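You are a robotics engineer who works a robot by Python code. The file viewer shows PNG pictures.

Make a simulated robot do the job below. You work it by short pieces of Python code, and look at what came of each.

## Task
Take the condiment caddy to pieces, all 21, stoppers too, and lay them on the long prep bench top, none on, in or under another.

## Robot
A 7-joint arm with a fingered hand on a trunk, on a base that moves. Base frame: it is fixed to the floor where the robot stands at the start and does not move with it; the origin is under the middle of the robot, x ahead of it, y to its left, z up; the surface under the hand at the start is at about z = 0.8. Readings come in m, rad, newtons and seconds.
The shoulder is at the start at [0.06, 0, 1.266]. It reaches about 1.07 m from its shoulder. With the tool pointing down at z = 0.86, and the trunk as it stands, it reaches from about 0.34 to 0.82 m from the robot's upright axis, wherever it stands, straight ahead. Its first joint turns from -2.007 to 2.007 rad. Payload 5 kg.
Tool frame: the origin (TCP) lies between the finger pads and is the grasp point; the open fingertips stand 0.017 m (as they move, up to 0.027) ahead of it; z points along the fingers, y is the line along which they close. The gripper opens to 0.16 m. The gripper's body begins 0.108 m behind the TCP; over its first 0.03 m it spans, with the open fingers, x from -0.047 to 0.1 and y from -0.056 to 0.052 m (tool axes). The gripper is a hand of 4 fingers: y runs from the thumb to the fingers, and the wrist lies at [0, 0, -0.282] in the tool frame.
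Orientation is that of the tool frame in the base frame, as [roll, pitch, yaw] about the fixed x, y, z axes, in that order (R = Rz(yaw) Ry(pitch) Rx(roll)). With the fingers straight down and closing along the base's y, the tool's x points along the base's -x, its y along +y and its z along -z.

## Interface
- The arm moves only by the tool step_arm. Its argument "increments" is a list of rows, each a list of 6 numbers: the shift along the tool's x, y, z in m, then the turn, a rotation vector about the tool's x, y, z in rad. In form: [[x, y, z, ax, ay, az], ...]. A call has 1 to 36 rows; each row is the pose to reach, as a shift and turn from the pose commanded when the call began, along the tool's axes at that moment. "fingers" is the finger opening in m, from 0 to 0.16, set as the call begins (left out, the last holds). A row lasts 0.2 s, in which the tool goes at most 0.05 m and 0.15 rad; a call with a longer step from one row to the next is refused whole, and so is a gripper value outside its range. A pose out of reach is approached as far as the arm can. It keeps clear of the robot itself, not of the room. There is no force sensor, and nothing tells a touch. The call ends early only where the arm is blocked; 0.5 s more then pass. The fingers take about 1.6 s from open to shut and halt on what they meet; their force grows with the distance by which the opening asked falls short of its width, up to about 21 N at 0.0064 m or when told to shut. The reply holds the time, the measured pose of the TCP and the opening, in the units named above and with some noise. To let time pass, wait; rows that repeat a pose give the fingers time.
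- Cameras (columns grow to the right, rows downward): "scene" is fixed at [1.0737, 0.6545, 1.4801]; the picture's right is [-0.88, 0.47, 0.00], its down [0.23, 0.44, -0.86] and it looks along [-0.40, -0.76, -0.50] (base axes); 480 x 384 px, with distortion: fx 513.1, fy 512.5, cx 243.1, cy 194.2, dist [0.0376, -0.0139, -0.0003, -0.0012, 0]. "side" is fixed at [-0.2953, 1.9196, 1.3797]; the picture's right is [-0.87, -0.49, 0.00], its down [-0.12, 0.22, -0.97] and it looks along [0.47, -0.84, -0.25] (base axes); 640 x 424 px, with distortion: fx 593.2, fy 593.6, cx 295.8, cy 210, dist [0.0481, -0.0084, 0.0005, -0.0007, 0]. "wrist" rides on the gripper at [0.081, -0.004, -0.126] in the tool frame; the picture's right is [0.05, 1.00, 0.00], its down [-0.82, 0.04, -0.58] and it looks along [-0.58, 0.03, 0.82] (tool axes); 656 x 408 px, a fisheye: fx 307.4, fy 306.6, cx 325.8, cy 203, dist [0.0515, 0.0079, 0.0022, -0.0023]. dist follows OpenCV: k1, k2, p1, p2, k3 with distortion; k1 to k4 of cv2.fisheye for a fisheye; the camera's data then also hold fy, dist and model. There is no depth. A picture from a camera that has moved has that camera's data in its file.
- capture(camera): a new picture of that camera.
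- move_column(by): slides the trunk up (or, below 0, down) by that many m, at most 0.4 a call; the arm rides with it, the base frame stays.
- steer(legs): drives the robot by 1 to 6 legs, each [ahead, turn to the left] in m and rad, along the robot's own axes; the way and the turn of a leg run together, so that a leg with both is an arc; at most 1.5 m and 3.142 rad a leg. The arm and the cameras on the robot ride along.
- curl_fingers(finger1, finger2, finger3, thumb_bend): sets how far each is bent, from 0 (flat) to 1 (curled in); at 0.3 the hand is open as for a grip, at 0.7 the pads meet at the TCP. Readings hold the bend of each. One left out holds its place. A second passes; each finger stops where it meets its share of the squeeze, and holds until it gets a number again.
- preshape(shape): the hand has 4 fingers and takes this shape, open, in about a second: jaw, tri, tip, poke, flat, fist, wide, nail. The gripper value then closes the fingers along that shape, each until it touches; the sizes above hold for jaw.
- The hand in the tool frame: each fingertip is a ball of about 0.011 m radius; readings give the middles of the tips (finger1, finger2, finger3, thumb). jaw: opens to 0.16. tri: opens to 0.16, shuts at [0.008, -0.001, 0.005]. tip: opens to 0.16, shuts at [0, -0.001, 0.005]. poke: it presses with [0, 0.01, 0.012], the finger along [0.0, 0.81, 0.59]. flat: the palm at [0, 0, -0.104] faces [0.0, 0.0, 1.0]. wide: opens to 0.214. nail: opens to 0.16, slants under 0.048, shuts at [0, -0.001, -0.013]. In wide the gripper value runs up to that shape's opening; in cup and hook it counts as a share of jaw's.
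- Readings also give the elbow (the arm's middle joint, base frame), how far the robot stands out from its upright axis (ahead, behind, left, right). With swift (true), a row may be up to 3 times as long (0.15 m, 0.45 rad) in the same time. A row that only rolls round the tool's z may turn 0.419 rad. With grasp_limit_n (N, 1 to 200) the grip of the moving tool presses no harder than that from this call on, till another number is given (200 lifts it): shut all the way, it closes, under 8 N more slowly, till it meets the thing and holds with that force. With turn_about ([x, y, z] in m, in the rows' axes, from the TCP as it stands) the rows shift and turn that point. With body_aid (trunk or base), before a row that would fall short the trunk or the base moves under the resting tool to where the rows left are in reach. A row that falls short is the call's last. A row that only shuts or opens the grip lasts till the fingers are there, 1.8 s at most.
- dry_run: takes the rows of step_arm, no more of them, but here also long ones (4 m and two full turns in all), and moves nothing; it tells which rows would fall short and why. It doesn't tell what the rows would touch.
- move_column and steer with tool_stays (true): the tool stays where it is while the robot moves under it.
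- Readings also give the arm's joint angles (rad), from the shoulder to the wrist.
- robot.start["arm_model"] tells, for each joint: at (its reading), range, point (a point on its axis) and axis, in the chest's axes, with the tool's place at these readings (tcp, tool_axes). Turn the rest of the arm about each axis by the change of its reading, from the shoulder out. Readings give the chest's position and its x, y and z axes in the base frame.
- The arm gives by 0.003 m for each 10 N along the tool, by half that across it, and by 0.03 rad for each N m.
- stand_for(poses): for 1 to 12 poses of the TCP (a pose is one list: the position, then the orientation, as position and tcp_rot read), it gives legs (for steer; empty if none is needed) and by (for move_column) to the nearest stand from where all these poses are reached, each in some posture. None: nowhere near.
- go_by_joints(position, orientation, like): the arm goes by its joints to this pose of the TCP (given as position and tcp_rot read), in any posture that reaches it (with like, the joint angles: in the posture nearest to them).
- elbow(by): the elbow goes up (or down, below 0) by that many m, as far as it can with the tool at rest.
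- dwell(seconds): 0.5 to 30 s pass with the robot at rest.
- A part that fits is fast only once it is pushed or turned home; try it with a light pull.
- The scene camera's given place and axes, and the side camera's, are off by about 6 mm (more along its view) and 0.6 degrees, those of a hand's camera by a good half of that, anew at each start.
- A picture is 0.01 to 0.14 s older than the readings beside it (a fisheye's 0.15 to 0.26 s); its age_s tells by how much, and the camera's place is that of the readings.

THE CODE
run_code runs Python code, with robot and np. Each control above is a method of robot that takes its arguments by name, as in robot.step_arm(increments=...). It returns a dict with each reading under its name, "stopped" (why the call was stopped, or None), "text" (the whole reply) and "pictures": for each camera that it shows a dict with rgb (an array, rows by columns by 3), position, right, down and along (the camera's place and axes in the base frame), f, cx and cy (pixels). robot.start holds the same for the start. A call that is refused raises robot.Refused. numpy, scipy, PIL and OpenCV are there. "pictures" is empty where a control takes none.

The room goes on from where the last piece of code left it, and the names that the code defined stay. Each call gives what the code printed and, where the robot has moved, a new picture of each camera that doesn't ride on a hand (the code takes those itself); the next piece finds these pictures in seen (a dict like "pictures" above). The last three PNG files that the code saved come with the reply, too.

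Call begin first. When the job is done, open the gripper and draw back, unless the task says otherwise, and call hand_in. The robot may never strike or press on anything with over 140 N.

Request:
begin()

```text
The code runs in /workdir/runs/start0.
time: 0.0
position: [0.5198, -0.3535, 1.1565]
tcp_rot: [3.142, -0.001, -3.141]
gripper_width: 0.1601
shape: jaw
bend: [0.3, 0.3, 0.3, 0.3]
fingertips: [[0.0302, 0.0901, 0.0073], [-0.0002, 0.0905, 0.0076], [-0.0306, 0.0899, 0.0072], [0.0003, -0.0916, 0.004]]
joint angles: [0.653, 0.485, -0.003, 1.58, -0.351, 1.267, -2.58]
elbow: [0.2315, -0.131, 1.5899]
trunk travel left (down, up): [-0.875, 0.115]
robot x, y, heading: [-0.0023, -0.0006, 0.003]
stands out: [0.586, 0.302, 0.345, 0.462]
chest position: [0.0001, -0.0004, 1.2659]
chest axes: [[1.0, 0.0, 0.0], [0.0, 1.0, 0.0001], [0.0, -0.0001, 1.0]]
at 0 s; pictures: scene, side
```

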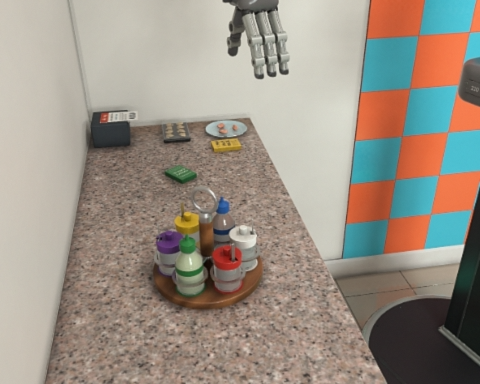

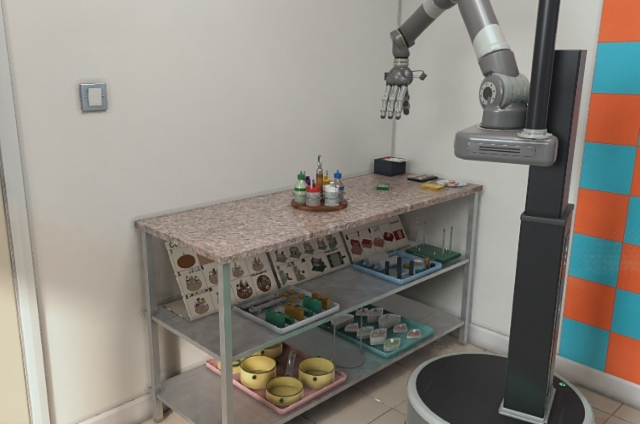

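```python
import cv2, json
from PIL import Image
print({k:(v if k!='pictures' else list(v.keys())) for k,v in robot.start.items()})
for k,v in robot.start['pictures'].items():
    print(k,{a:b for a,b in v.items() if a!='rgb'})
def save(rgb,name,crop=None,s=1):
    im=Image.fromarray(rgb)
    if crop: im=im.crop(crop)
    if s!=1: im=im.resize((int(im.width*s),int(im.height*s)),Image.LANCZOS)
    im.save(name)
P=robot.start['pictures']
save(P['scene']['rgb'],'a.png',(130,170,290,320),6)
save(P['side']['rgb'],'b.png',(130,140,490,420),3)
r=robot.capture(camera='wrist')
print(r['text'])
save(r['pictures']['wrist']['rgb'],'c.png',None,2)
```

```text
{'stopped': None, 'text': 'time: 0.0\nposition: [0.5198, -0.3535, 1.1565]\ntcp_rot: [3.142, -0.001, -3.141]\ngripper_width: 0.1601\nshape: jaw\nbend: [0.3, 0.3, 0.3, 0.3]\nfingertips: [[0.0302, 0.0901, 0.0073], [-0.0002, 0.0905, 0.0076], [-0.0306, 0.0899, 0.0072], [0.0003, -0.0916, 0.004]]\njoint angles: [0.653, 0.485, -0.003, 1.58, -0.351, 1.267, -2.58]\nelbow: [0.2315, -0.131, 1.5899]\ntrunk travel left (down, up): [-0.875, 0.115]\nrobot x, y, heading: [-0.0023, -0.0006, 0.003]\nstands out: [0.586, 0.302, 0.345, 0.462]\nchest position: [0.0001, -0.0004, 1.2659]\nchest axes: [[1.0, 0.0, 0.0], [0.0, 1.0, 0.0001], [0.0, -0.0001, 1.0]]', 'time': 0.0, 'position': [0.5198, -0.3535, 1.1565], 'tcp_rot': [3.142, -0.001, -3.141], 'gripper_width': 0.1601, 'shape': 'jaw', 'bend': [0.3, 0.3, 0.3, 0.3], 'fingertips': [[0.0302, 0.0901, 0.0073], [-0.0002, 0.0905, 0.0076], [-0.0306, 0.0899, 0.0072], [0.0003, -0.0916, 0.004]], 'joint angles': [0.653, 0.485, -0.003, 1.58, -0.351, 1.267, -2.58], 'elbow': [0.2315, -0.131, 1.5899], 'trunk travel left (down, up)': [-0.875, 0.115], 'robot x, y, heading': [-0.0023, -0.0006, 0.003], 'stands out': [0.586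, 0.302, 0.345, 0.462], 'chest position': [0.0001, -0.0004, 1.2659], 'chest axes': [[1.0, 0.0, 0.0], [0.0, 1.0, 0.0001], [0.0, -0.0001, 1.0]], 'pictures': ['scene', 'wrist', 'side'], 'arm_model': {'at': [0.65345, 0.4845, -0.00367, 1.5804, -0.35046, 1.26728, -2.58029], 'range': [[-1.95477, 1.95477], [-0.31416, 2.70526], [-2.56563, 2.56563], [0.03491, 2.56563], [-2.86234, 2.86234], [-2.86234, 2.86234], [-3.00197, 3.00197]], 'point': [[0.0599, 0.0001, -0.0999], [0.0599, 0.0001, 0.0001], [0.1029, -0.0328, 0.1028], [0.2307, -0.1309, 0.324], [0.3332, -0.21, 0.2992], [0.5195, -0.3538, 0.1725], [0.5195, -0.3539, 0.1025]], 'axis': [[0.0, -0.0001, -1.0], [0.608, 0.794, 0.0], [0.3698, -0.2831, 0.8849], [0.6105, 0.792, -0.0017], [0.6968, -0.5382, -0.4741], [0.7332, 0.4606, -0.5003], [0.0, -0.0003, -1.0]], 'slides': [False, False, False, False, False, False, False], 'tcp': [0.5195, -0.3539, -0.1093], 'tool_axes': [[-1.0, 0.0001, 0.0], [0.0001, 1.0, -0.0003], [0.0, -0.0003, -1.0]]}}
scene {'position': array([1.0737, 0.6545, 1.4801]), 'right': array([-0.8843,  0.4668,  0.    ]), 'down': array([ 0.2343,  0.4439, -0.8649]), 'along': array([-0.4037, -0.7648, -0.502 ]), 'f': 513.1, 'cx': 243.1, 'cy': 194.2, 'fy': 512.5, 'dist': array([ 0.0376, -0.0139, -0.0003, -0.0012,  0.    ]), 'model': 'radial', 'age_s': 0.102}
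wrist {'position': array([ 0.4393, -0.3577,  1.283 ]), 'right': array([-5.120e-02,  9.987e-01, -3.000e-04]), 'down': array([0.816 , 0.0421, 0.5765]), 'along': array([ 0.5757,  0.0293, -0.8171]), 'f': 307.4, 'cx': 325.8, 'cy': 203.0, 'fy': 306.6, 'dist': array([ 0.0515,  0.0079,  0.0022, -0.0023]), 'model': 'fisheye', 'age_s': 0.188}
side {'position': array([-0.2953,  1.9196,  1.3797]), 'right': array([-0.8716, -0.4903,  0.    ]), 'down': array([-0.1229,  0.2185, -0.9681]), 'along': array([ 0.4746, -0.8437, -0.2506]), 'f': 593.2, 'cx': 295.8, 'cy': 210.0, 'fy': 593.6, 'dist': array([ 0.0481, -0.0084,  0.0005, -0.0007,  0.    ]), 'model': 'radial', 'age_s': 0.056}
taken
at 0 s; pictures: a.png, b.png, c.png
```

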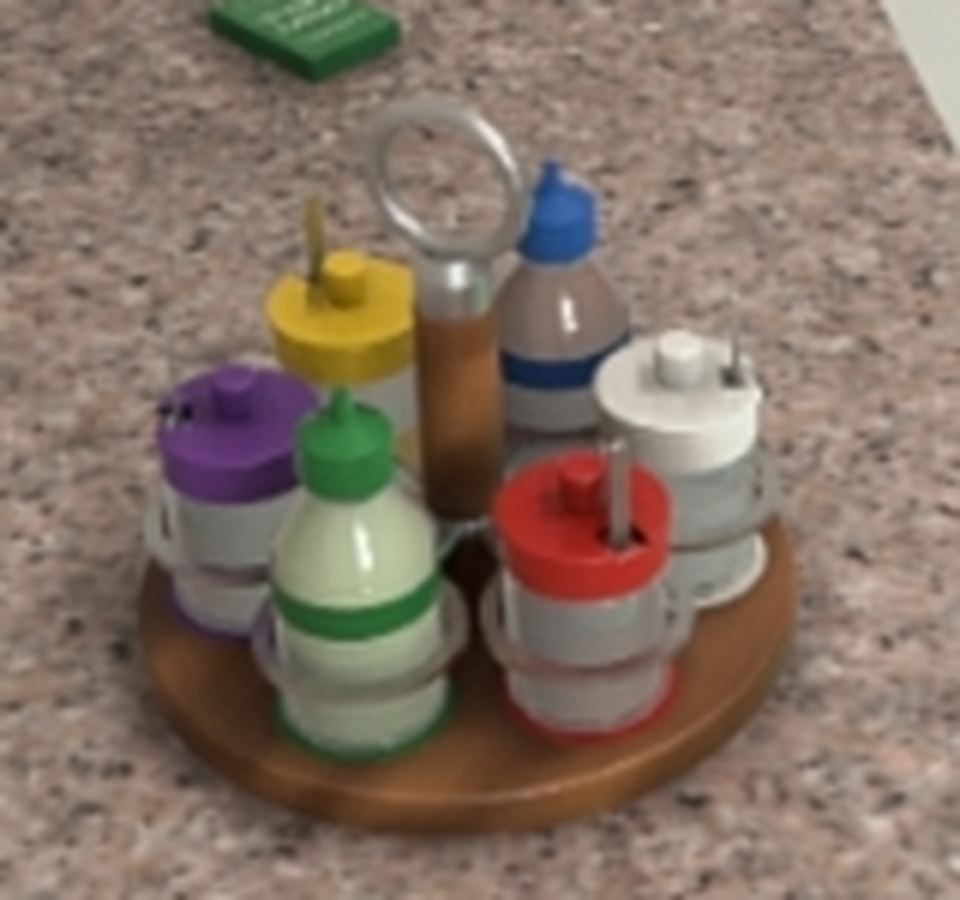

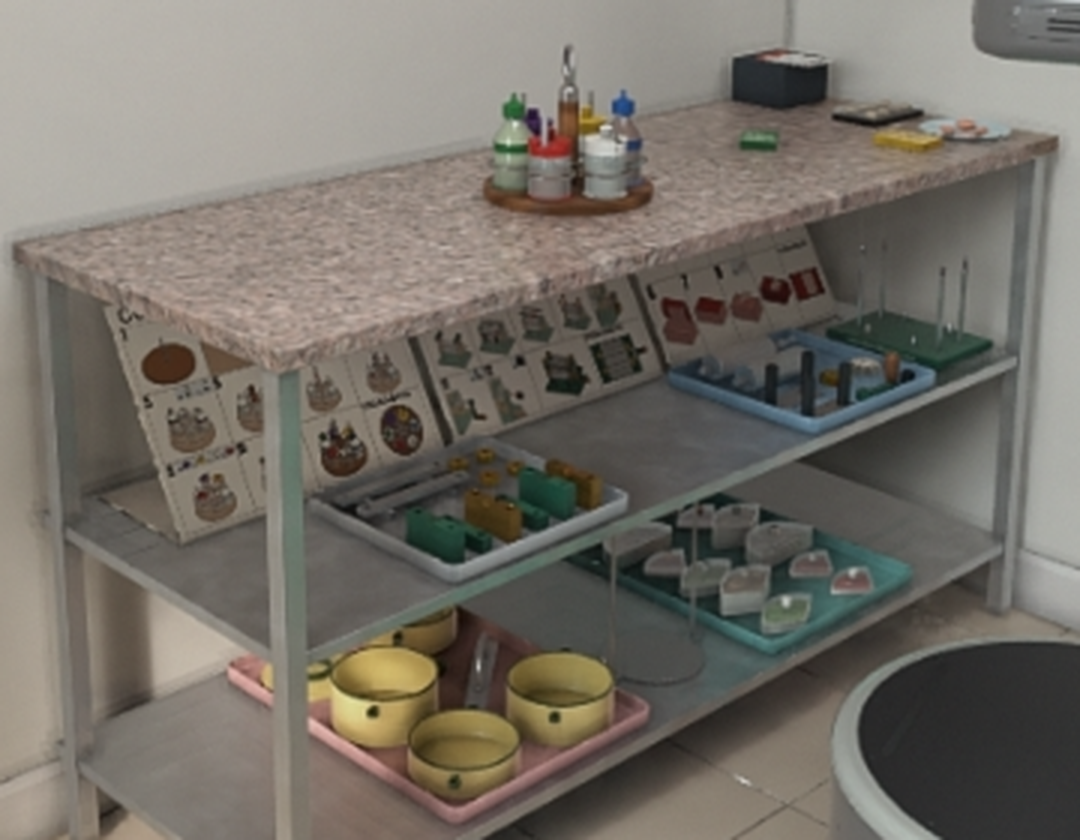

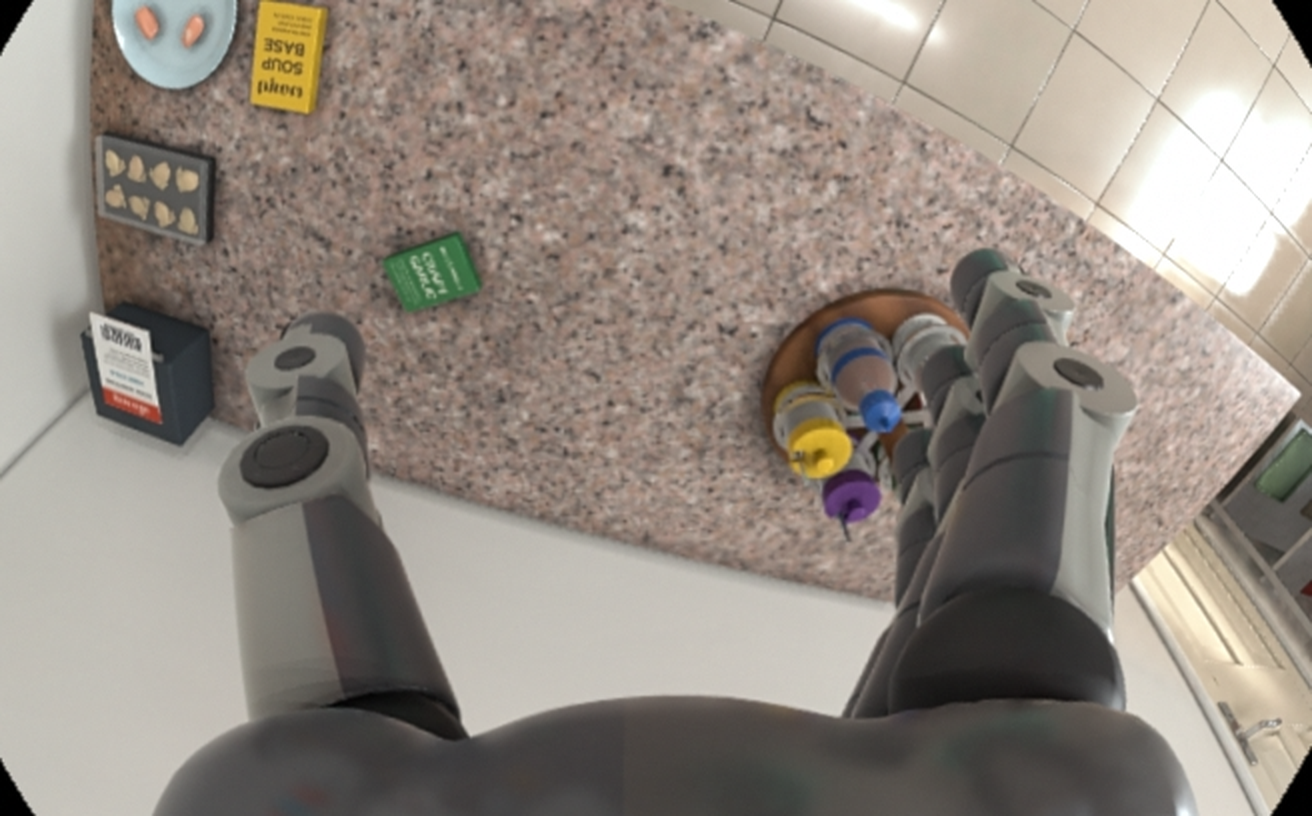

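```python
from scipy.spatial.transform import Rotation as Rot
from scipy.optimize import least_squares
np.set_printoptions(precision=4,suppress=True,linewidth=150)
def Kof(c): return np.array([[c['f'],0,c['cx']],[0,c.get('fy',c['f']),c['cy']],[0,0,1.]])
def Rof(c): return np.array([c['right'],c['down'],c['along']]).T
def ray(c,uv):
    uv=np.array(uv,float).reshape(-1,1,2)
    if c['model']=='fisheye':
        d=c['dist']; x=(uv[:,0,0]-c['cx'])/c['f']; y=(uv[:,0,1]-c['cy'])/c['fy']
        td=np.hypot(x,y); t=td.copy()
        for _ in range(20):
            t=t-(t*(1+d[0]*t**2+d[1]*t**4+d[2]*t**6+d[3]*t**8)-td)/(1+3*d[0]*t**2+5*d[1]*t**4+7*d[2]*t**6+9*d[3]*t**8)
        s=np.sin(t)/np.maximum(td,1e-9)
        v=np.c_[x*s,y*s,np.cos(t)]
    else:
        n=cv2.undistortPoints(uv,Kof(c),np.array(c['dist']))[:,0]
        v=np.c_[n,np.ones(len(n))]
    v=v@Rof(c).T
    return v/np.linalg.norm(v,axis=1)[:,None]
def proj(c,X):
    X=np.array(X,float).reshape(-1,3); v=(X-c['position'])@Rof(c)
    if c['model']=='fisheye':
        d=c['dist']; r=np.hypot(v[:,0],v[:,1]); t=np.arctan2(r,v[:,2])
        td=t*(1+d[0]*t**2+d[1]*t**4+d[2]*t**6+d[3]*t**8); s=td/np.maximum(r,1e-12)
        return np.c_[c['cx']+c['f']*v[:,0]*s,c['cy']+c['fy']*v[:,1]*s]
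    return cv2.projectPoints(v,np.zeros(3),np.zeros(3),Kof(c),np.array(c['dist']))[0][:,0]
def onz(c,uv,z):
    d=ray(c,uv); t=(z-c['position'][2])/d[:,2]
    return c['position']+d*t[:,None]
def tri(obs):
    A=np.zeros((3,3));b=np.zeros(3);L=[]
    for c,uv in obs:
        d=ray(c,uv)[0];M=np.eye(3)-np.outer(d,d);A+=M;b+=M@c['position'];L.append((M,c['position']))
    X=np.linalg.solve(A,b)
    return X,[round(float(np.linalg.norm(M@(X-p))),4) for M,p in L]
S,D,W=P['scene'],P['side'],r['pictures']['wrist']
print('blue tip',tri([(S,(130+551/6,170+163/6)),(D,(130+623/3,140+92/3)),(W,(884/2,420/2))]))
print('green tip',tri([(S,(130+341/6,170+390/6)),(D,(130+514/3,140+94/3))]))
print('ring top',tri([(S,(130+440/6,170+100/6)),(D,(130+568/3,140+44/3))]))
print('garlic',tri([(S,(180,173)),(D,(130+760/3,140+136/3)),(W,(433/2,271/2))]))
print('bench',onz(D,[(130+15/3,140+245/3),(130+280/3,140+352/3),(130+1057/3,140+136/3)],0.8))
print('bench',onz(S,[(250,118),(385,383),(88,150),(48,383)],0.8))
print('bench',onz(W,[(1298/2,395/2),(1120/2,590/2),(660/2,0),(380/2,475/2),(890/2,600/2),(92/2,100/2)],0.8))
```

```text
blue tip (array([ 0.6878, -0.1744,  0.9413]), [0.0022, 0.0046, 0.0038])
green tip (array([ 0.8034, -0.0774,  0.9452]), [0.0003, 0.0003])
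ring top (array([ 0.748 , -0.1223,  1.0092]), [0.0002, 0.0002])
garlic (array([ 0.6388, -0.5333,  0.8202]), [0.004, 0.003, 0.0033])
bench [[ 1.2265  0.3988  0.8   ]
 [ 0.7151  0.5636  0.8   ]
 [ 0.274  -0.8518  0.8   ]]
bench [[ 0.2536 -0.8466  0.8   ]
 [ 0.6075  0.2608  0.8   ]
 [ 0.8229 -0.8454  0.8   ]
 [ 1.0857  0.0069  0.8   ]]
bench [[ 0.7153  0.5479  0.8   ]
 [ 1.1031  0.4295  0.8   ]
 [ 0.4232 -0.3527  0.8   ]
 [ 0.8895 -0.6382  0.8   ]
 [ 1.0866  0.0004  0.8   ]
 [ 0.461  -0.8724  0.8   ]]
at 0 s; pictures: none, as the robot has not moved
```

```python
ang=np.deg2rad(-18.1)
N=np.array([np.cos(ang),np.sin(ang),0]);U=np.array([-np.sin(ang),np.cos(ang),0]);Z=np.array([0,0,1.])
def B(n,u,z): return n*N+u*U+z*Z
def toB(p): p=np.array(p); return np.stack([p@N,p@U,p[...,2]],-1)
last=dict(robot.start)
def upd(r):
    global last
    if 'position' in r: last=r
    if r.get('stopped'): print('STOPPED:',r['stopped'])
    return r
def pose(): return np.array(last['position']),Rot.from_euler('xyz',last['tcp_rot']).as_matrix()
def Rdown(yaw=0,tilt=0,lean=0):
    # yaw (deg) about z relative to the bench; tilt>0: fingers swing toward the tool's -x side (forward); lean about tool x
    R=Rot.from_euler('z',ang+np.deg2rad(yaw)).as_matrix()@np.diag([-1,1,-1.])
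    return R@Rot.from_euler('y',-np.deg2rad(tilt)).as_matrix()@Rot.from_euler('x',np.deg2rad(lean)).as_matrix()
def rows_to(p,R,step=0.04,astep=0.12,base=None):
    p0,R0=base or pose()
    d=R0.T@(np.array(p)-p0); w=Rot.from_matrix(R0.T@R).as_rotvec()
    n=int(max(1,np.ceil(np.linalg.norm(d)/step),np.ceil(np.linalg.norm(w)/astep)))
    return [list(map(float,np.r_[d,w]*(i+1)/n)) for i in range(n)]
def goto(p,R=None,step=0.04,astep=0.12,**kw):
    if R is None: R=pose()[1]
    for _ in range(6):
        rows=rows_to(p,R,step,astep)
        r=upd(robot.step_arm(increments=rows[:36],**kw))
        if r.get('stopped') or len(rows)<=36: break
    e=np.array(p)-pose()[0]; ea=np.linalg.norm(Rot.from_matrix(pose()[1].T@R).as_rotvec())
    if np.linalg.norm(e)>0.003 or ea>0.02: print('  miss',toB(e),round(ea,3))
    return r
def dry(p,R):
    return robot.dry_run(increments=[rows_to(p,R,10,10)[-1]])['text']
def rel(d,step=0.01,**kw):
    p0,R0=pose(); d=R0.T@np.array(d,float)
    n=int(max(1,np.ceil(np.linalg.norm(d)/step)))
    return upd(robot.step_arm(increments=[list(map(float,np.r_[d*(i+1)/n,0,0,0])) for i in range(n)],**kw))
def st():
    p,R=pose(); print('t',last['time'],'B',toB(p),'w',last['gripper_width'],'bend',last['bend'],'q',last['joint angles'])
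shots={}
def cap(name,cam='wrist',wait=True):
    r=robot.capture(camera=cam); c=r['pictures'][cam]; c['pose']=pose(); c['tips']=last['fingertips']; shots[name]=c; return c
def show(c,name,X=None,half=100,s=4):
    if X is None: save(c['rgb'],name,None,s); return
    uv=proj(c,X)[0]; x0=int(round(uv[0]-half)); y0=int(round(uv[1]-half))
    save(c['rgb'],name,(x0,y0,x0+2*half,y0+2*half),s); print(name,'origin',x0,y0,'scale',s)
C0=np.array([0.748,-0.1223,0.8])
print(toB(C0))
R=Rdown(0,0)
p=B(0.66,0.117,1.13)
print(dry(p,R))
goto(p,R); st()
c=cap('v0'); show(c,'a.png',s=2)
```

```text
[0.749  0.1161 0.8   ]
every row is in reach
fingertips at the last pose, as now bent (base frame): [[0.663, 0.0, 1.123], [0.692, -0.009, 1.123], [0.72, -0.018, 1.123], [0.635, -0.182, 1.126]]
t 2.1 B [0.6612 0.1168 1.1301] w 0.1601 bend [0.3, 0.3, 0.3, 0.3] q [0.169, 0.588, 0.028, 1.482, -0.375, 1.262, -1.74]
at 2 s; pictures: scene, side, a.png
```

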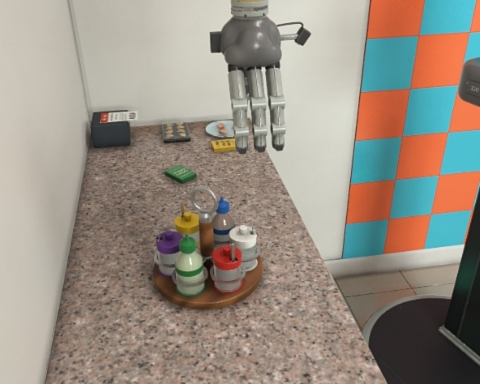

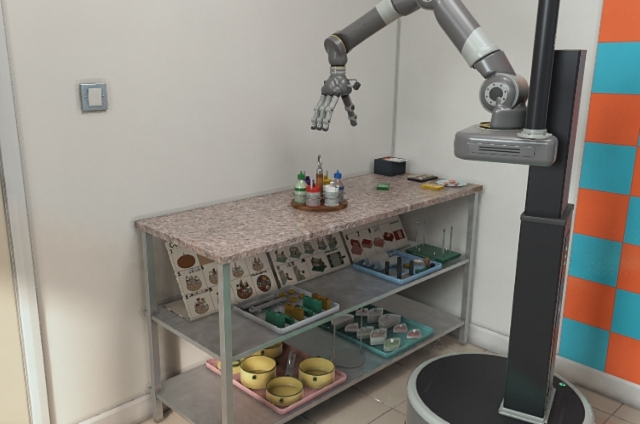

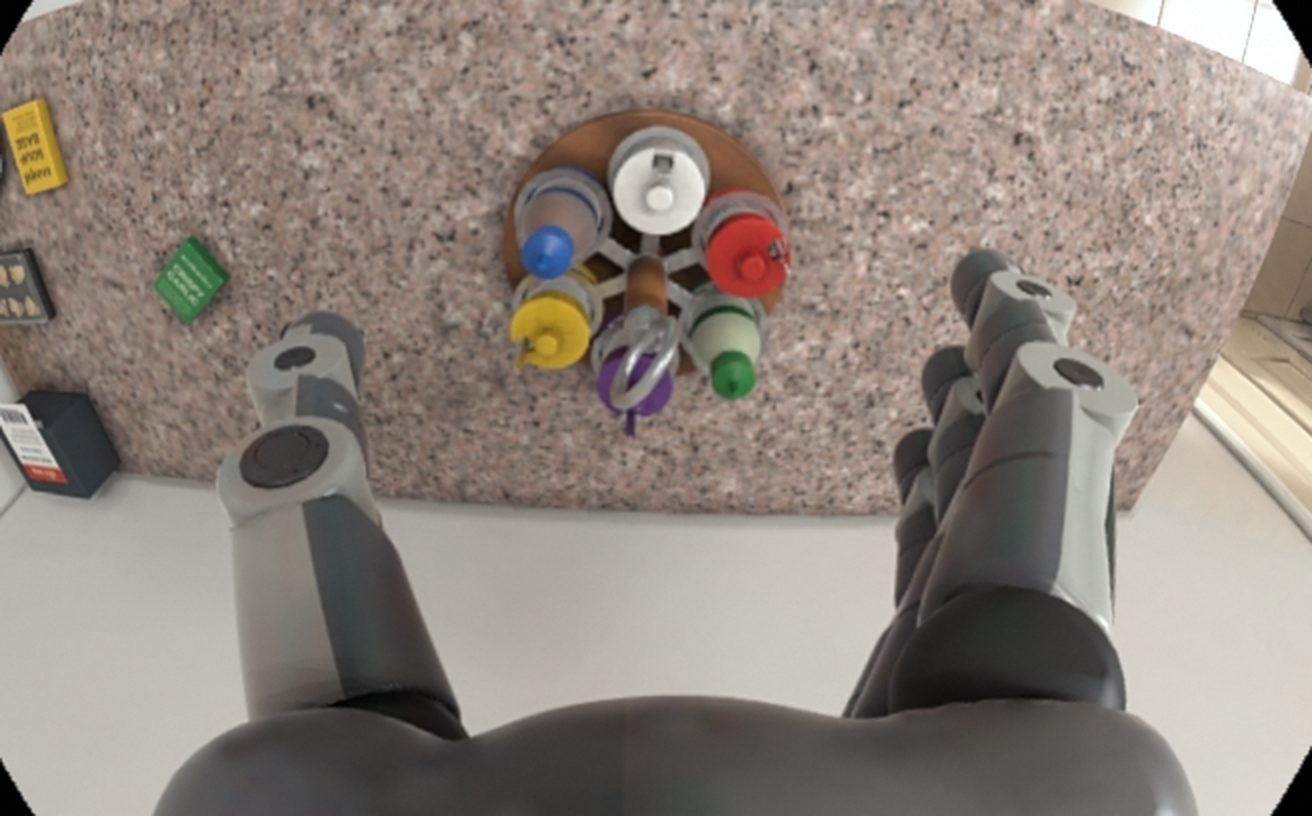

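```python
def campose(target,dist,yaw,tilt):
    R=Rdown(yaw,tilt)
    al=R@np.array([-0.5757,0.0293,0.8171])
    cp=np.array(target)-al*dist
    return cp-R@np.array([0.081,-0.004,-0.126]),R
T=C0+Z*0.09
for i,(d,y,t) in enumerate([(0.31,0,30),(0.31,-50,25)]):
    p,R=campose(T,d,y,t); print(toB(p),dry(p,R))
p,R=campose(T,0.31,0,25)
goto(B(0.58,0.117,1.10),R)
goto(p,R); st(); robot.dwell(seconds=0.5)
c=cap('v1'); show(c,'a.png',T,130,4)
```

```text
[0.6009 0.1111 0.9515] every row is in reach
fingertips at the last pose, as now bent (base frame): [[0.611, 0.012, 0.932], [0.636, 0.004, 0.947], [0.66, -0.004, 0.962], [0.578, -0.168, 0.948]]
[0.6537 0.2218 0.9642] every row is in reach
fingertips at the last pose, as now bent (base frame): [[0.764, 0.065, 0.947], [0.774, 0.04, 0.96], [0.784, 0.015, 0.972], [0.605, -0.027, 0.961]]
t 4.6 B [0.6059 0.1103 0.9639] w 0.1601 bend [0.3, 0.3, 0.3, 0.3] q [-0.065, 0.6, -0.192, 2.142, -0.321, -0.014, -0.991]
a.png origin 197 75 scale 4
at 5 s; pictures: scene, side, a.png
```

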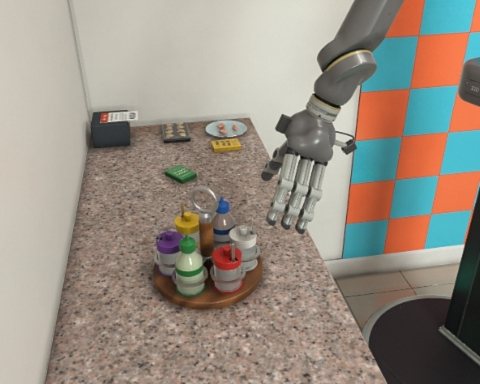

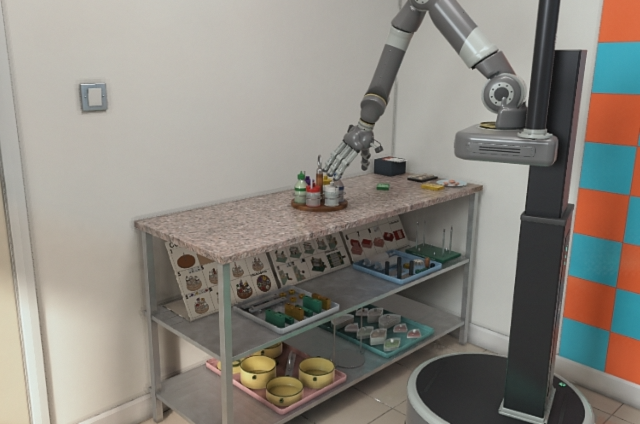

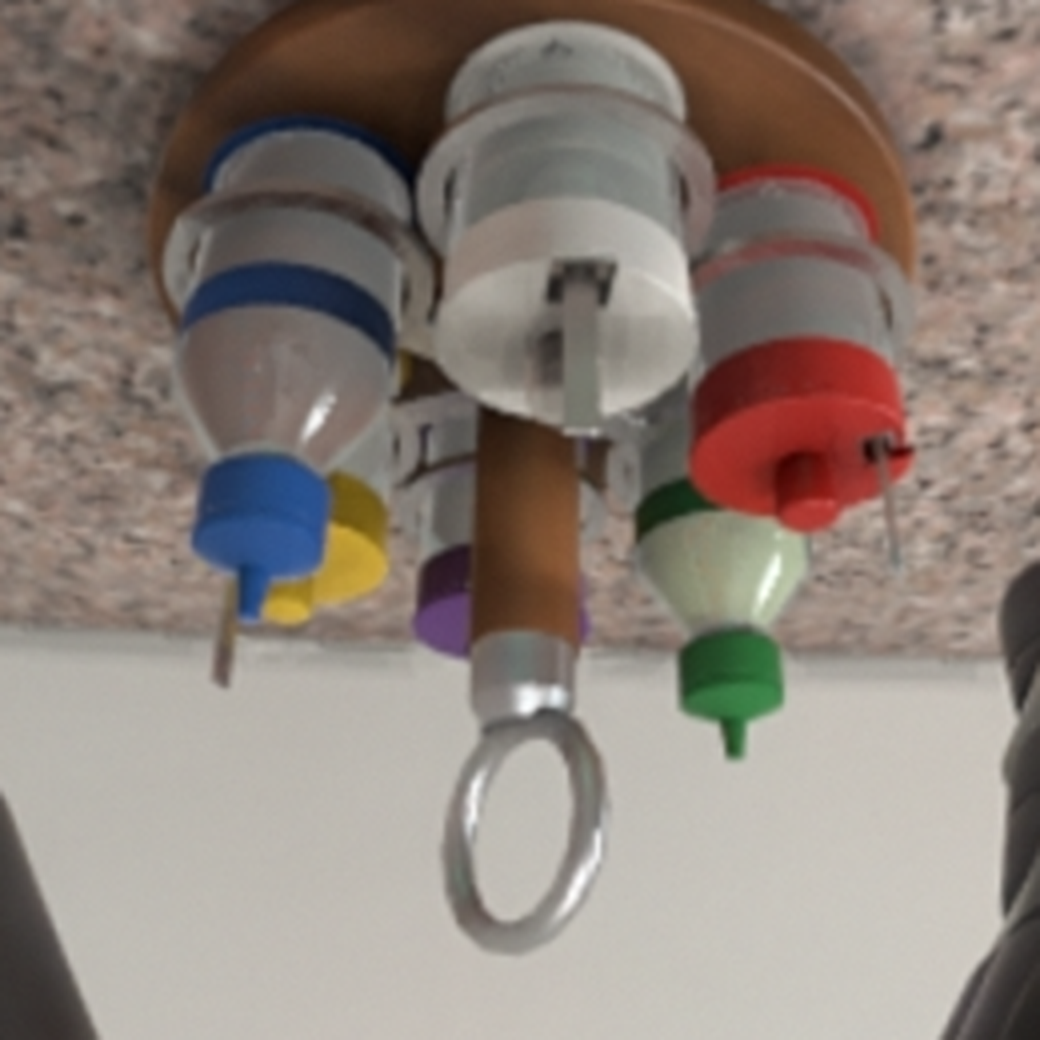

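```python
def onplane(c,uv,nrm,d0):
    d=ray(c,uv); t=(d0-c['position']@nrm)/(d@nrm)
    return c['position']+d*t[:,None]
print(toB(onplane(D,[(232,358),(232,357),(468,260),(225,262),(482,190)],N,0.52)))
print(toB(onz(D,[(190,320),(278,290),(232,292),(310,290),(340,305),(280,333)],0.47)))
for t in (45,60,80):
    print(t,dry(B(0.42,0.5,0.66),Rdown(0,t)))
```

```text
[[ 0.52    0.7253  0.4524]
 [ 0.52    0.7252  0.4559]
 [ 0.52   -0.6411  0.4567]
 [ 0.52    0.7415  0.7774]
 [ 0.52   -0.7161  0.78  ]]
[[0.8165 0.6898 0.47  ]
 [0.8153 0.277  0.47  ]
 [0.9238 0.4254 0.47  ]
 [0.7282 0.1823 0.47  ]
 [0.5447 0.2015 0.47  ]
 [0.5217 0.522  0.47  ]]
45 every row is in reach
fingertips at the last pose, as now bent (base frame): [[0.565, 0.434, 0.633], [0.585, 0.428, 0.654], [0.605, 0.421, 0.675], [0.528, 0.255, 0.656]]
60 every row is in reach
fingertips at the last pose, as now bent (base frame): [[0.572, 0.432, 0.629], [0.586, 0.427, 0.655], [0.6, 0.423, 0.681], [0.528, 0.255, 0.657]]
80 would fall short: row 1 (row 1: the arm would meet the robot's body; short by 0.07 m and 0.122 rad; the last pose is in reach with the trunk moved by -0.1 m; with body_aid the robot looks for a place from which the rows are in reach)
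fingertips at the last pose, as now bent (base frame): [[0.582, 0.429, 0.628], [0.587, 0.427, 0.657], [0.592, 0.426, 0.687], [0.529, 0.255, 0.659]]
at 5 s; pictures: scene, side
```

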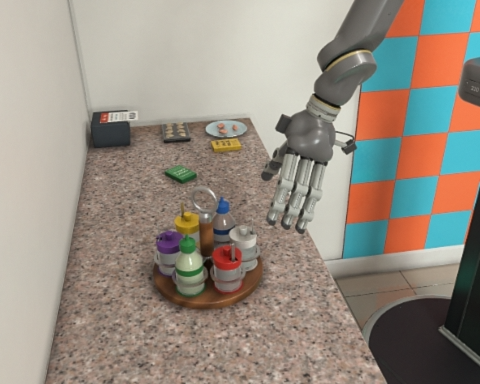

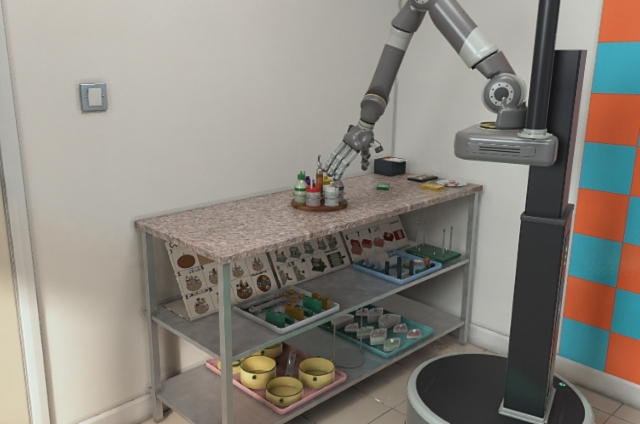

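```python
goto(B(0.5,0.3,1.0),Rdown(0,30))
goto(B(0.40,0.48,0.92),Rdown(0,45))
goto(B(0.40,0.48,0.63),Rdown(0,52)); st(); print(toB(last['elbow']))
goto(B(0.48,0.48,0.62),Rdown(0,52)); st()
robot.dwell(seconds=0.5)
c=cap('sheet'); 
im=Image.fromarray(c['rgb']).rotate(180); im.resize((1312,816),Image.LANCZOS).save('a.png')
```

```text
t 14.0 B [0.4007 0.4778 0.6281] w 0.1601 bend [0.3, 0.3, 0.3, 0.3] q [-1.386, 1.772, -0.456, 1.314, -1.258, 0.581, 1.14]
[0.0261 0.3896 1.1558]
t 15.8 B [0.4804 0.4812 0.6223] w 0.1601 bend [0.3, 0.3, 0.3, 0.3] q [-0.997, 1.731, -0.195, 1.197, -1.805, 0.799, 1.105]
at 16 s; pictures: scene, side, a.png
```

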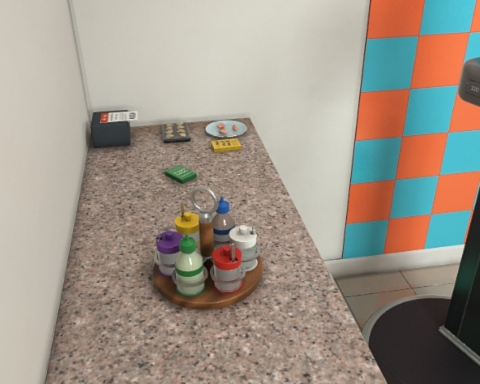

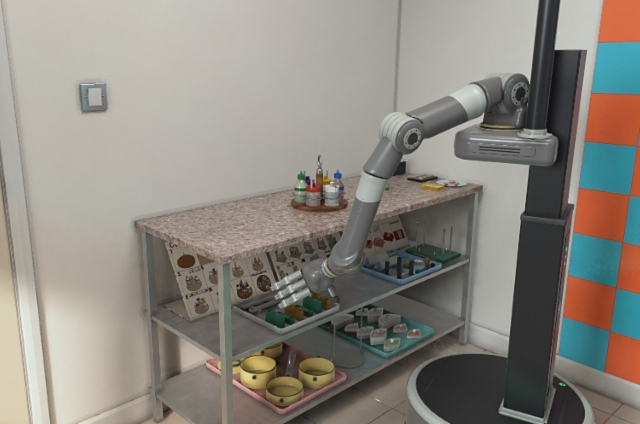

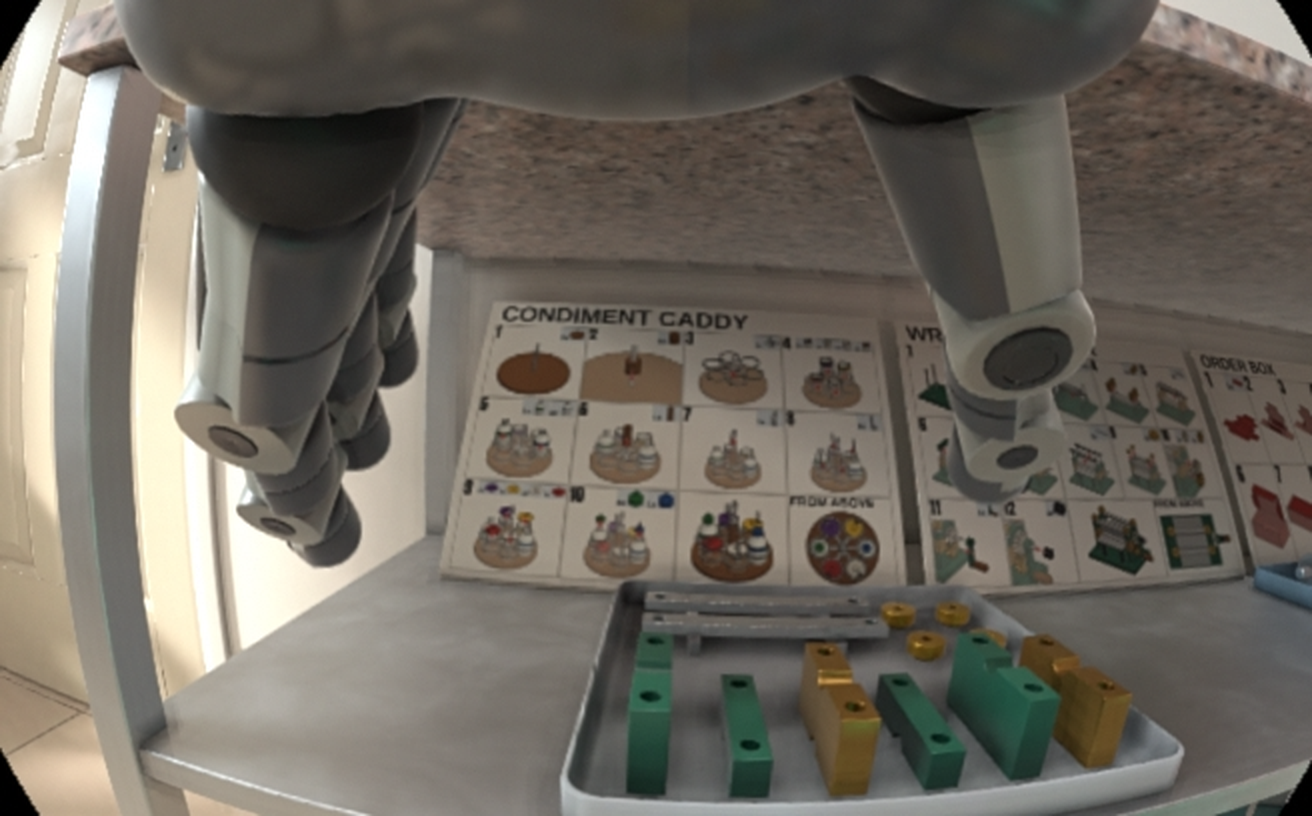

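```python
ims=[cap('sheet')['rgb'].astype(float) for _ in range(6)]
m=np.mean(ims,0)[::-1,::-1]
m=m[145:298,215:460]
m=cv2.resize(m,None,fx=6,fy=6,interpolation=cv2.INTER_LANCZOS4)
m=m+1.2*(m-cv2.GaussianBlur(m,(0,0),6))
Image.fromarray(np.clip(m*1.4,0,255).astype(np.uint8)).save('a.png')
goto(B(0.39,0.48,0.63),Rdown(0,52))
goto(B(0.39,0.48,0.95),Rdown(0,40))
goto(B(0.55,0.25,1.10),Rdown(0,0)); st()
```

```text
t 22.8 B [0.5502 0.248  1.1011] w 0.1601 bend [0.3, 0.3, 0.3, 0.3] q [0.065, 0.475, 0.236, 1.772, -0.429, 1.065, -1.307]
at 23 s; pictures: scene, side, a.png
```

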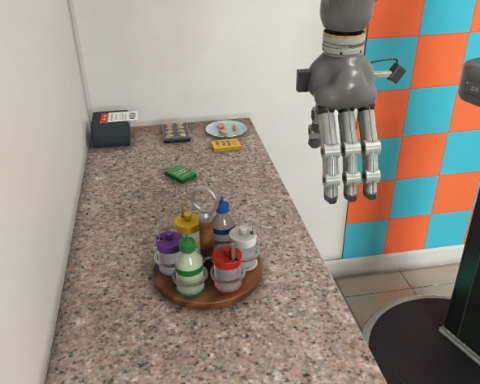

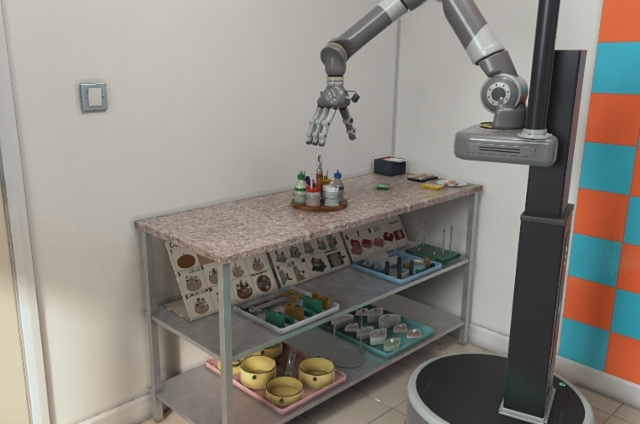

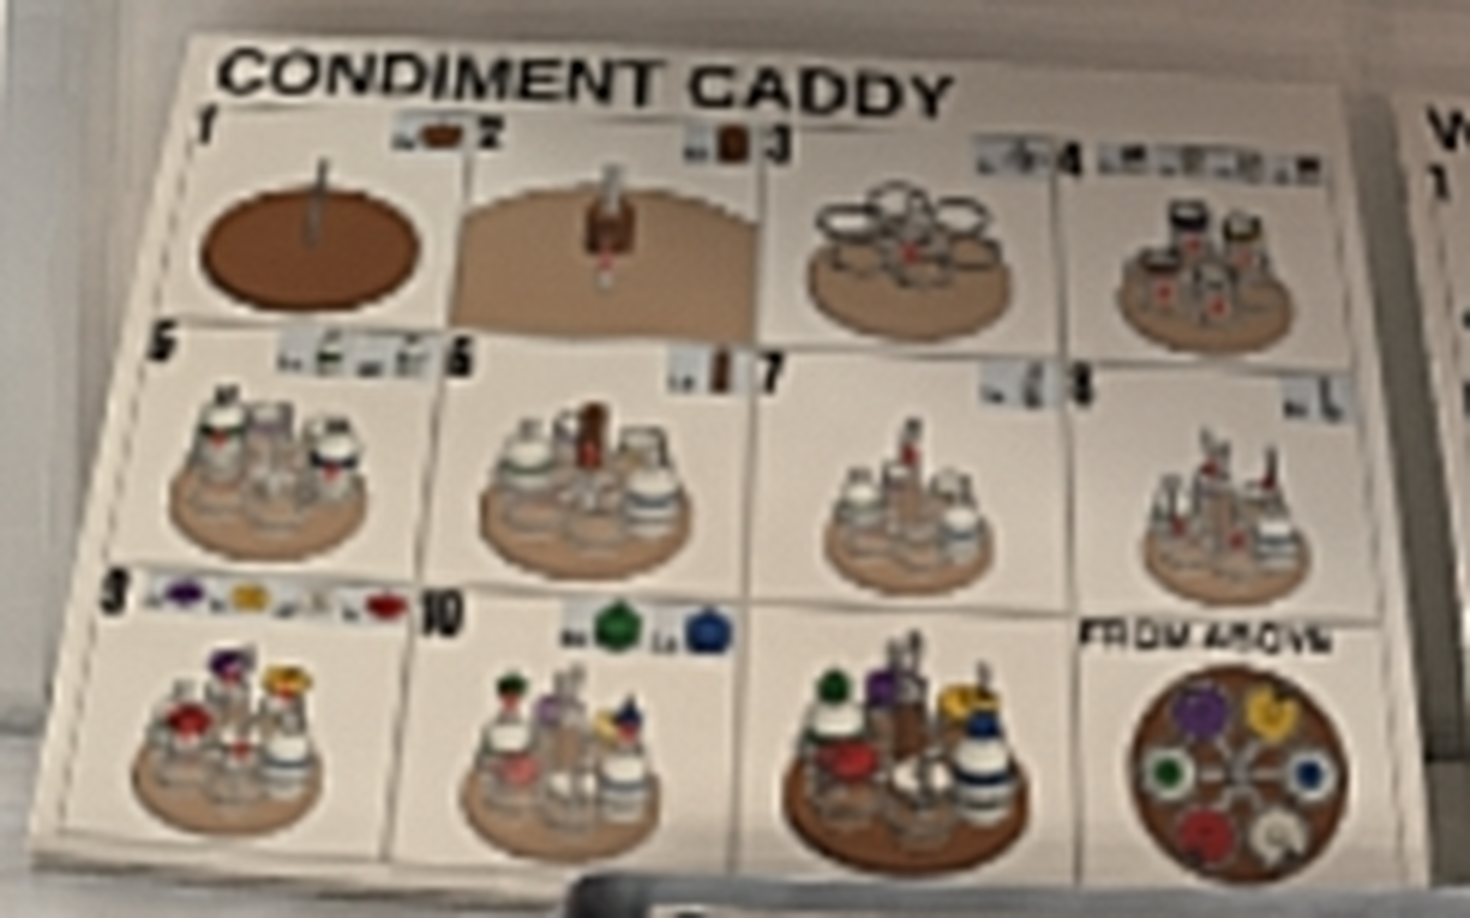

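```python
tg=B(0.11,0.15,0); h=np.arctan2(tg[1],tg[0]); dist=np.linalg.norm(tg)
print(h,dist)
r=upd(robot.steer(legs=[[0,float(h)],[float(dist),0],[0,float(ang-h)]])); print(r['text'])
goto(B(0.62,0.25,1.08),Rdown(0,0)); st()
for sh in ['tip','tri','nail']:
    upd(robot.preshape(shape=sh)); print(sh,last['fingertips'],last['bend'])
    for w in (0.06,0.03,0.0):
        upd(robot.step_arm(increments=[[0]*6],fingers=w)); print(' ',w,last['gripper_width'],last['fingertips'],last['bend'])
        if w==0.03:
            cap('s_'+sh,'scene'); cap('d_'+sh,'side'); cap('w_'+sh)
im=np.hstack([shots['w_'+s]['rgb'] for s in ['tip','tri','nail']]); save(im,'a.png')
p=pose()[0]+Z*0.07
ims=[]
for k,hf in (('s_',110),('d_',55)):
    row=[]
    for s in ['tip','tri','nail']:
        c=shots[k+s]; uv=proj(c,p)[0].astype(int)
        row.append(np.array(Image.fromarray(c['rgb']).crop((uv[0]-hf,uv[1]-hf,uv[0]+hf,uv[1]+hf)).resize((440,440),Image.LANCZOS)))
    ims.append(np.hstack(row))
save(np.vstack(ims),'b.png')
```

```text
0.6221428971817397 0.18601075237738274
time: 28.5
position: [0.7411, -0.0193, 1.1]
tcp_rot: [-3.14, 0.004, 2.505]
gripper_width: 0.1601
shape: jaw
bend: [0.3, 0.3, 0.3, 0.3]
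fingertips: [[0.0298, 0.09, 0.0058], [0.0004, 0.0901, 0.0064], [-0.0307, 0.0903, 0.006], [0.0003, -0.0916, 0.004]]
joint angles: [0.066, 0.475, 0.237, 1.77, -0.426, 1.065, -1.309]
elbow: [0.4093, 0.0162, 1.5892]
trunk travel left (down, up): [-0.875, 0.115]
robot x, y, heading: [0.1527, 0.1079, -0.315]
stands out: [0.671, 0.302, 0.345, 0.345]
chest position: [0.1523, 0.1077, 1.2655]
chest axes: [[0.9487, -0.316, 0.0], [0.316, 0.9487, -0.0003], [0.0001, 0.0003, 1.0]]
t 29.4 B [0.6175 0.251  1.0811] w 0.1601 bend [0.3, 0.3, 0.3, 0.3] q [0.066, 0.337, 0.335, 2.063, -0.398, 0.892, -1.438]
tip [[0.0301, 0.1222, -0.0118], [0.0004, 0.0901, 0.0064], [-0.0302, 0.1217, -0.0118], [-0.0003, -0.0929, 0.0043]] [0.03, 0.3, 0.03, 0.26]
  0.06 0.0598 [[0.0295, 0.124, -0.014], [-0.0004, 0.0402, 0.0058], [-0.03, 0.1239, -0.0147], [-0.0001, -0.0427, 0.004]] [0.02, 0.55, 0.02, 0.55]
  0.03 0.0294 [[0.0294, 0.1231, -0.0133], [0.0, 0.0251, 0.006], [-0.0298, 0.1182, -0.0092], [0.0002, -0.0279, 0.004]] [0.02, 0.63, 0.06, 0.62]
  0.0 0.0 [[0.0304, 0.1222, -0.012], [0.0, 0.0076, 0.0078], [-0.0293, 0.1186, -0.0106], [-0.0004, -0.0117, 0.0041]] [0.03, 0.7, 0.05, 0.7]
tri [[0.0303, 0.0903, 0.0088], [-0.0004, 0.0853, 0.0094], [-0.0296, 0.1203, -0.0108], [0.0, -0.0828, 0.0085]] [0.28, 0.32, 0.04, 0.32]
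  0.06 0.0579 [[0.0305, 0.0385, 0.0063], [0.0002, 0.0383, 0.0065], [-0.0303, 0.1236, -0.013], [0.0001, -0.0422, 0.0029]] [0.56, 0.56, 0.03, 0.55]
  0.03 0.0314 [[0.0303, 0.0248, 0.0062], [-0.0004, 0.0252, 0.0058], [-0.03, 0.1242, -0.0149], [0.0, -0.0273, 0.0029]] [0.63, 0.63, 0.02, 0.62]
  0.0 0.0 [[0.0296, 0.0032, 0.0055], [0.0004, 0.0084, 0.0068], [-0.0292, 0.1229, -0.0125], [-0.0002, -0.0117, 0.0031]] [0.72, 0.71, 0.03, 0.71]
nail [[0.0304, 0.1217, -0.012], [0.0003, 0.0857, 0.0081], [-0.0302, 0.1252, -0.0146], [0.0004, -0.0873, 0.0068]] [0.03, 0.32, 0.02, 0.31]
  0.06 0.0602 [[0.0292, 0.1196, -0.0108], [0.0, 0.0377, -0.0031], [-0.0304, 0.1237, -0.0126], [0.0006, -0.0406, -0.004]] [0.04, 0.59, 0.02, 0.46]
  0.03 0.0306 [[0.0307, 0.1222, -0.0127], [0.0, 0.0253, -0.0112], [-0.0304, 0.1237, -0.0126], [-0.0005, -0.0301, -0.0134]] [0.02, 0.68, 0.02, 0.53]
  0.0 0.0 [[0.0298, 0.1216, -0.012], [-0.0002, 0.008, -0.011], [-0.0303, 0.122, -0.0122], [0.0005, -0.0128, -0.0136]] [0.03, 0.75, 0.03, 0.85]
at 50 s; pictures: scene, side, a.png, b.png
```

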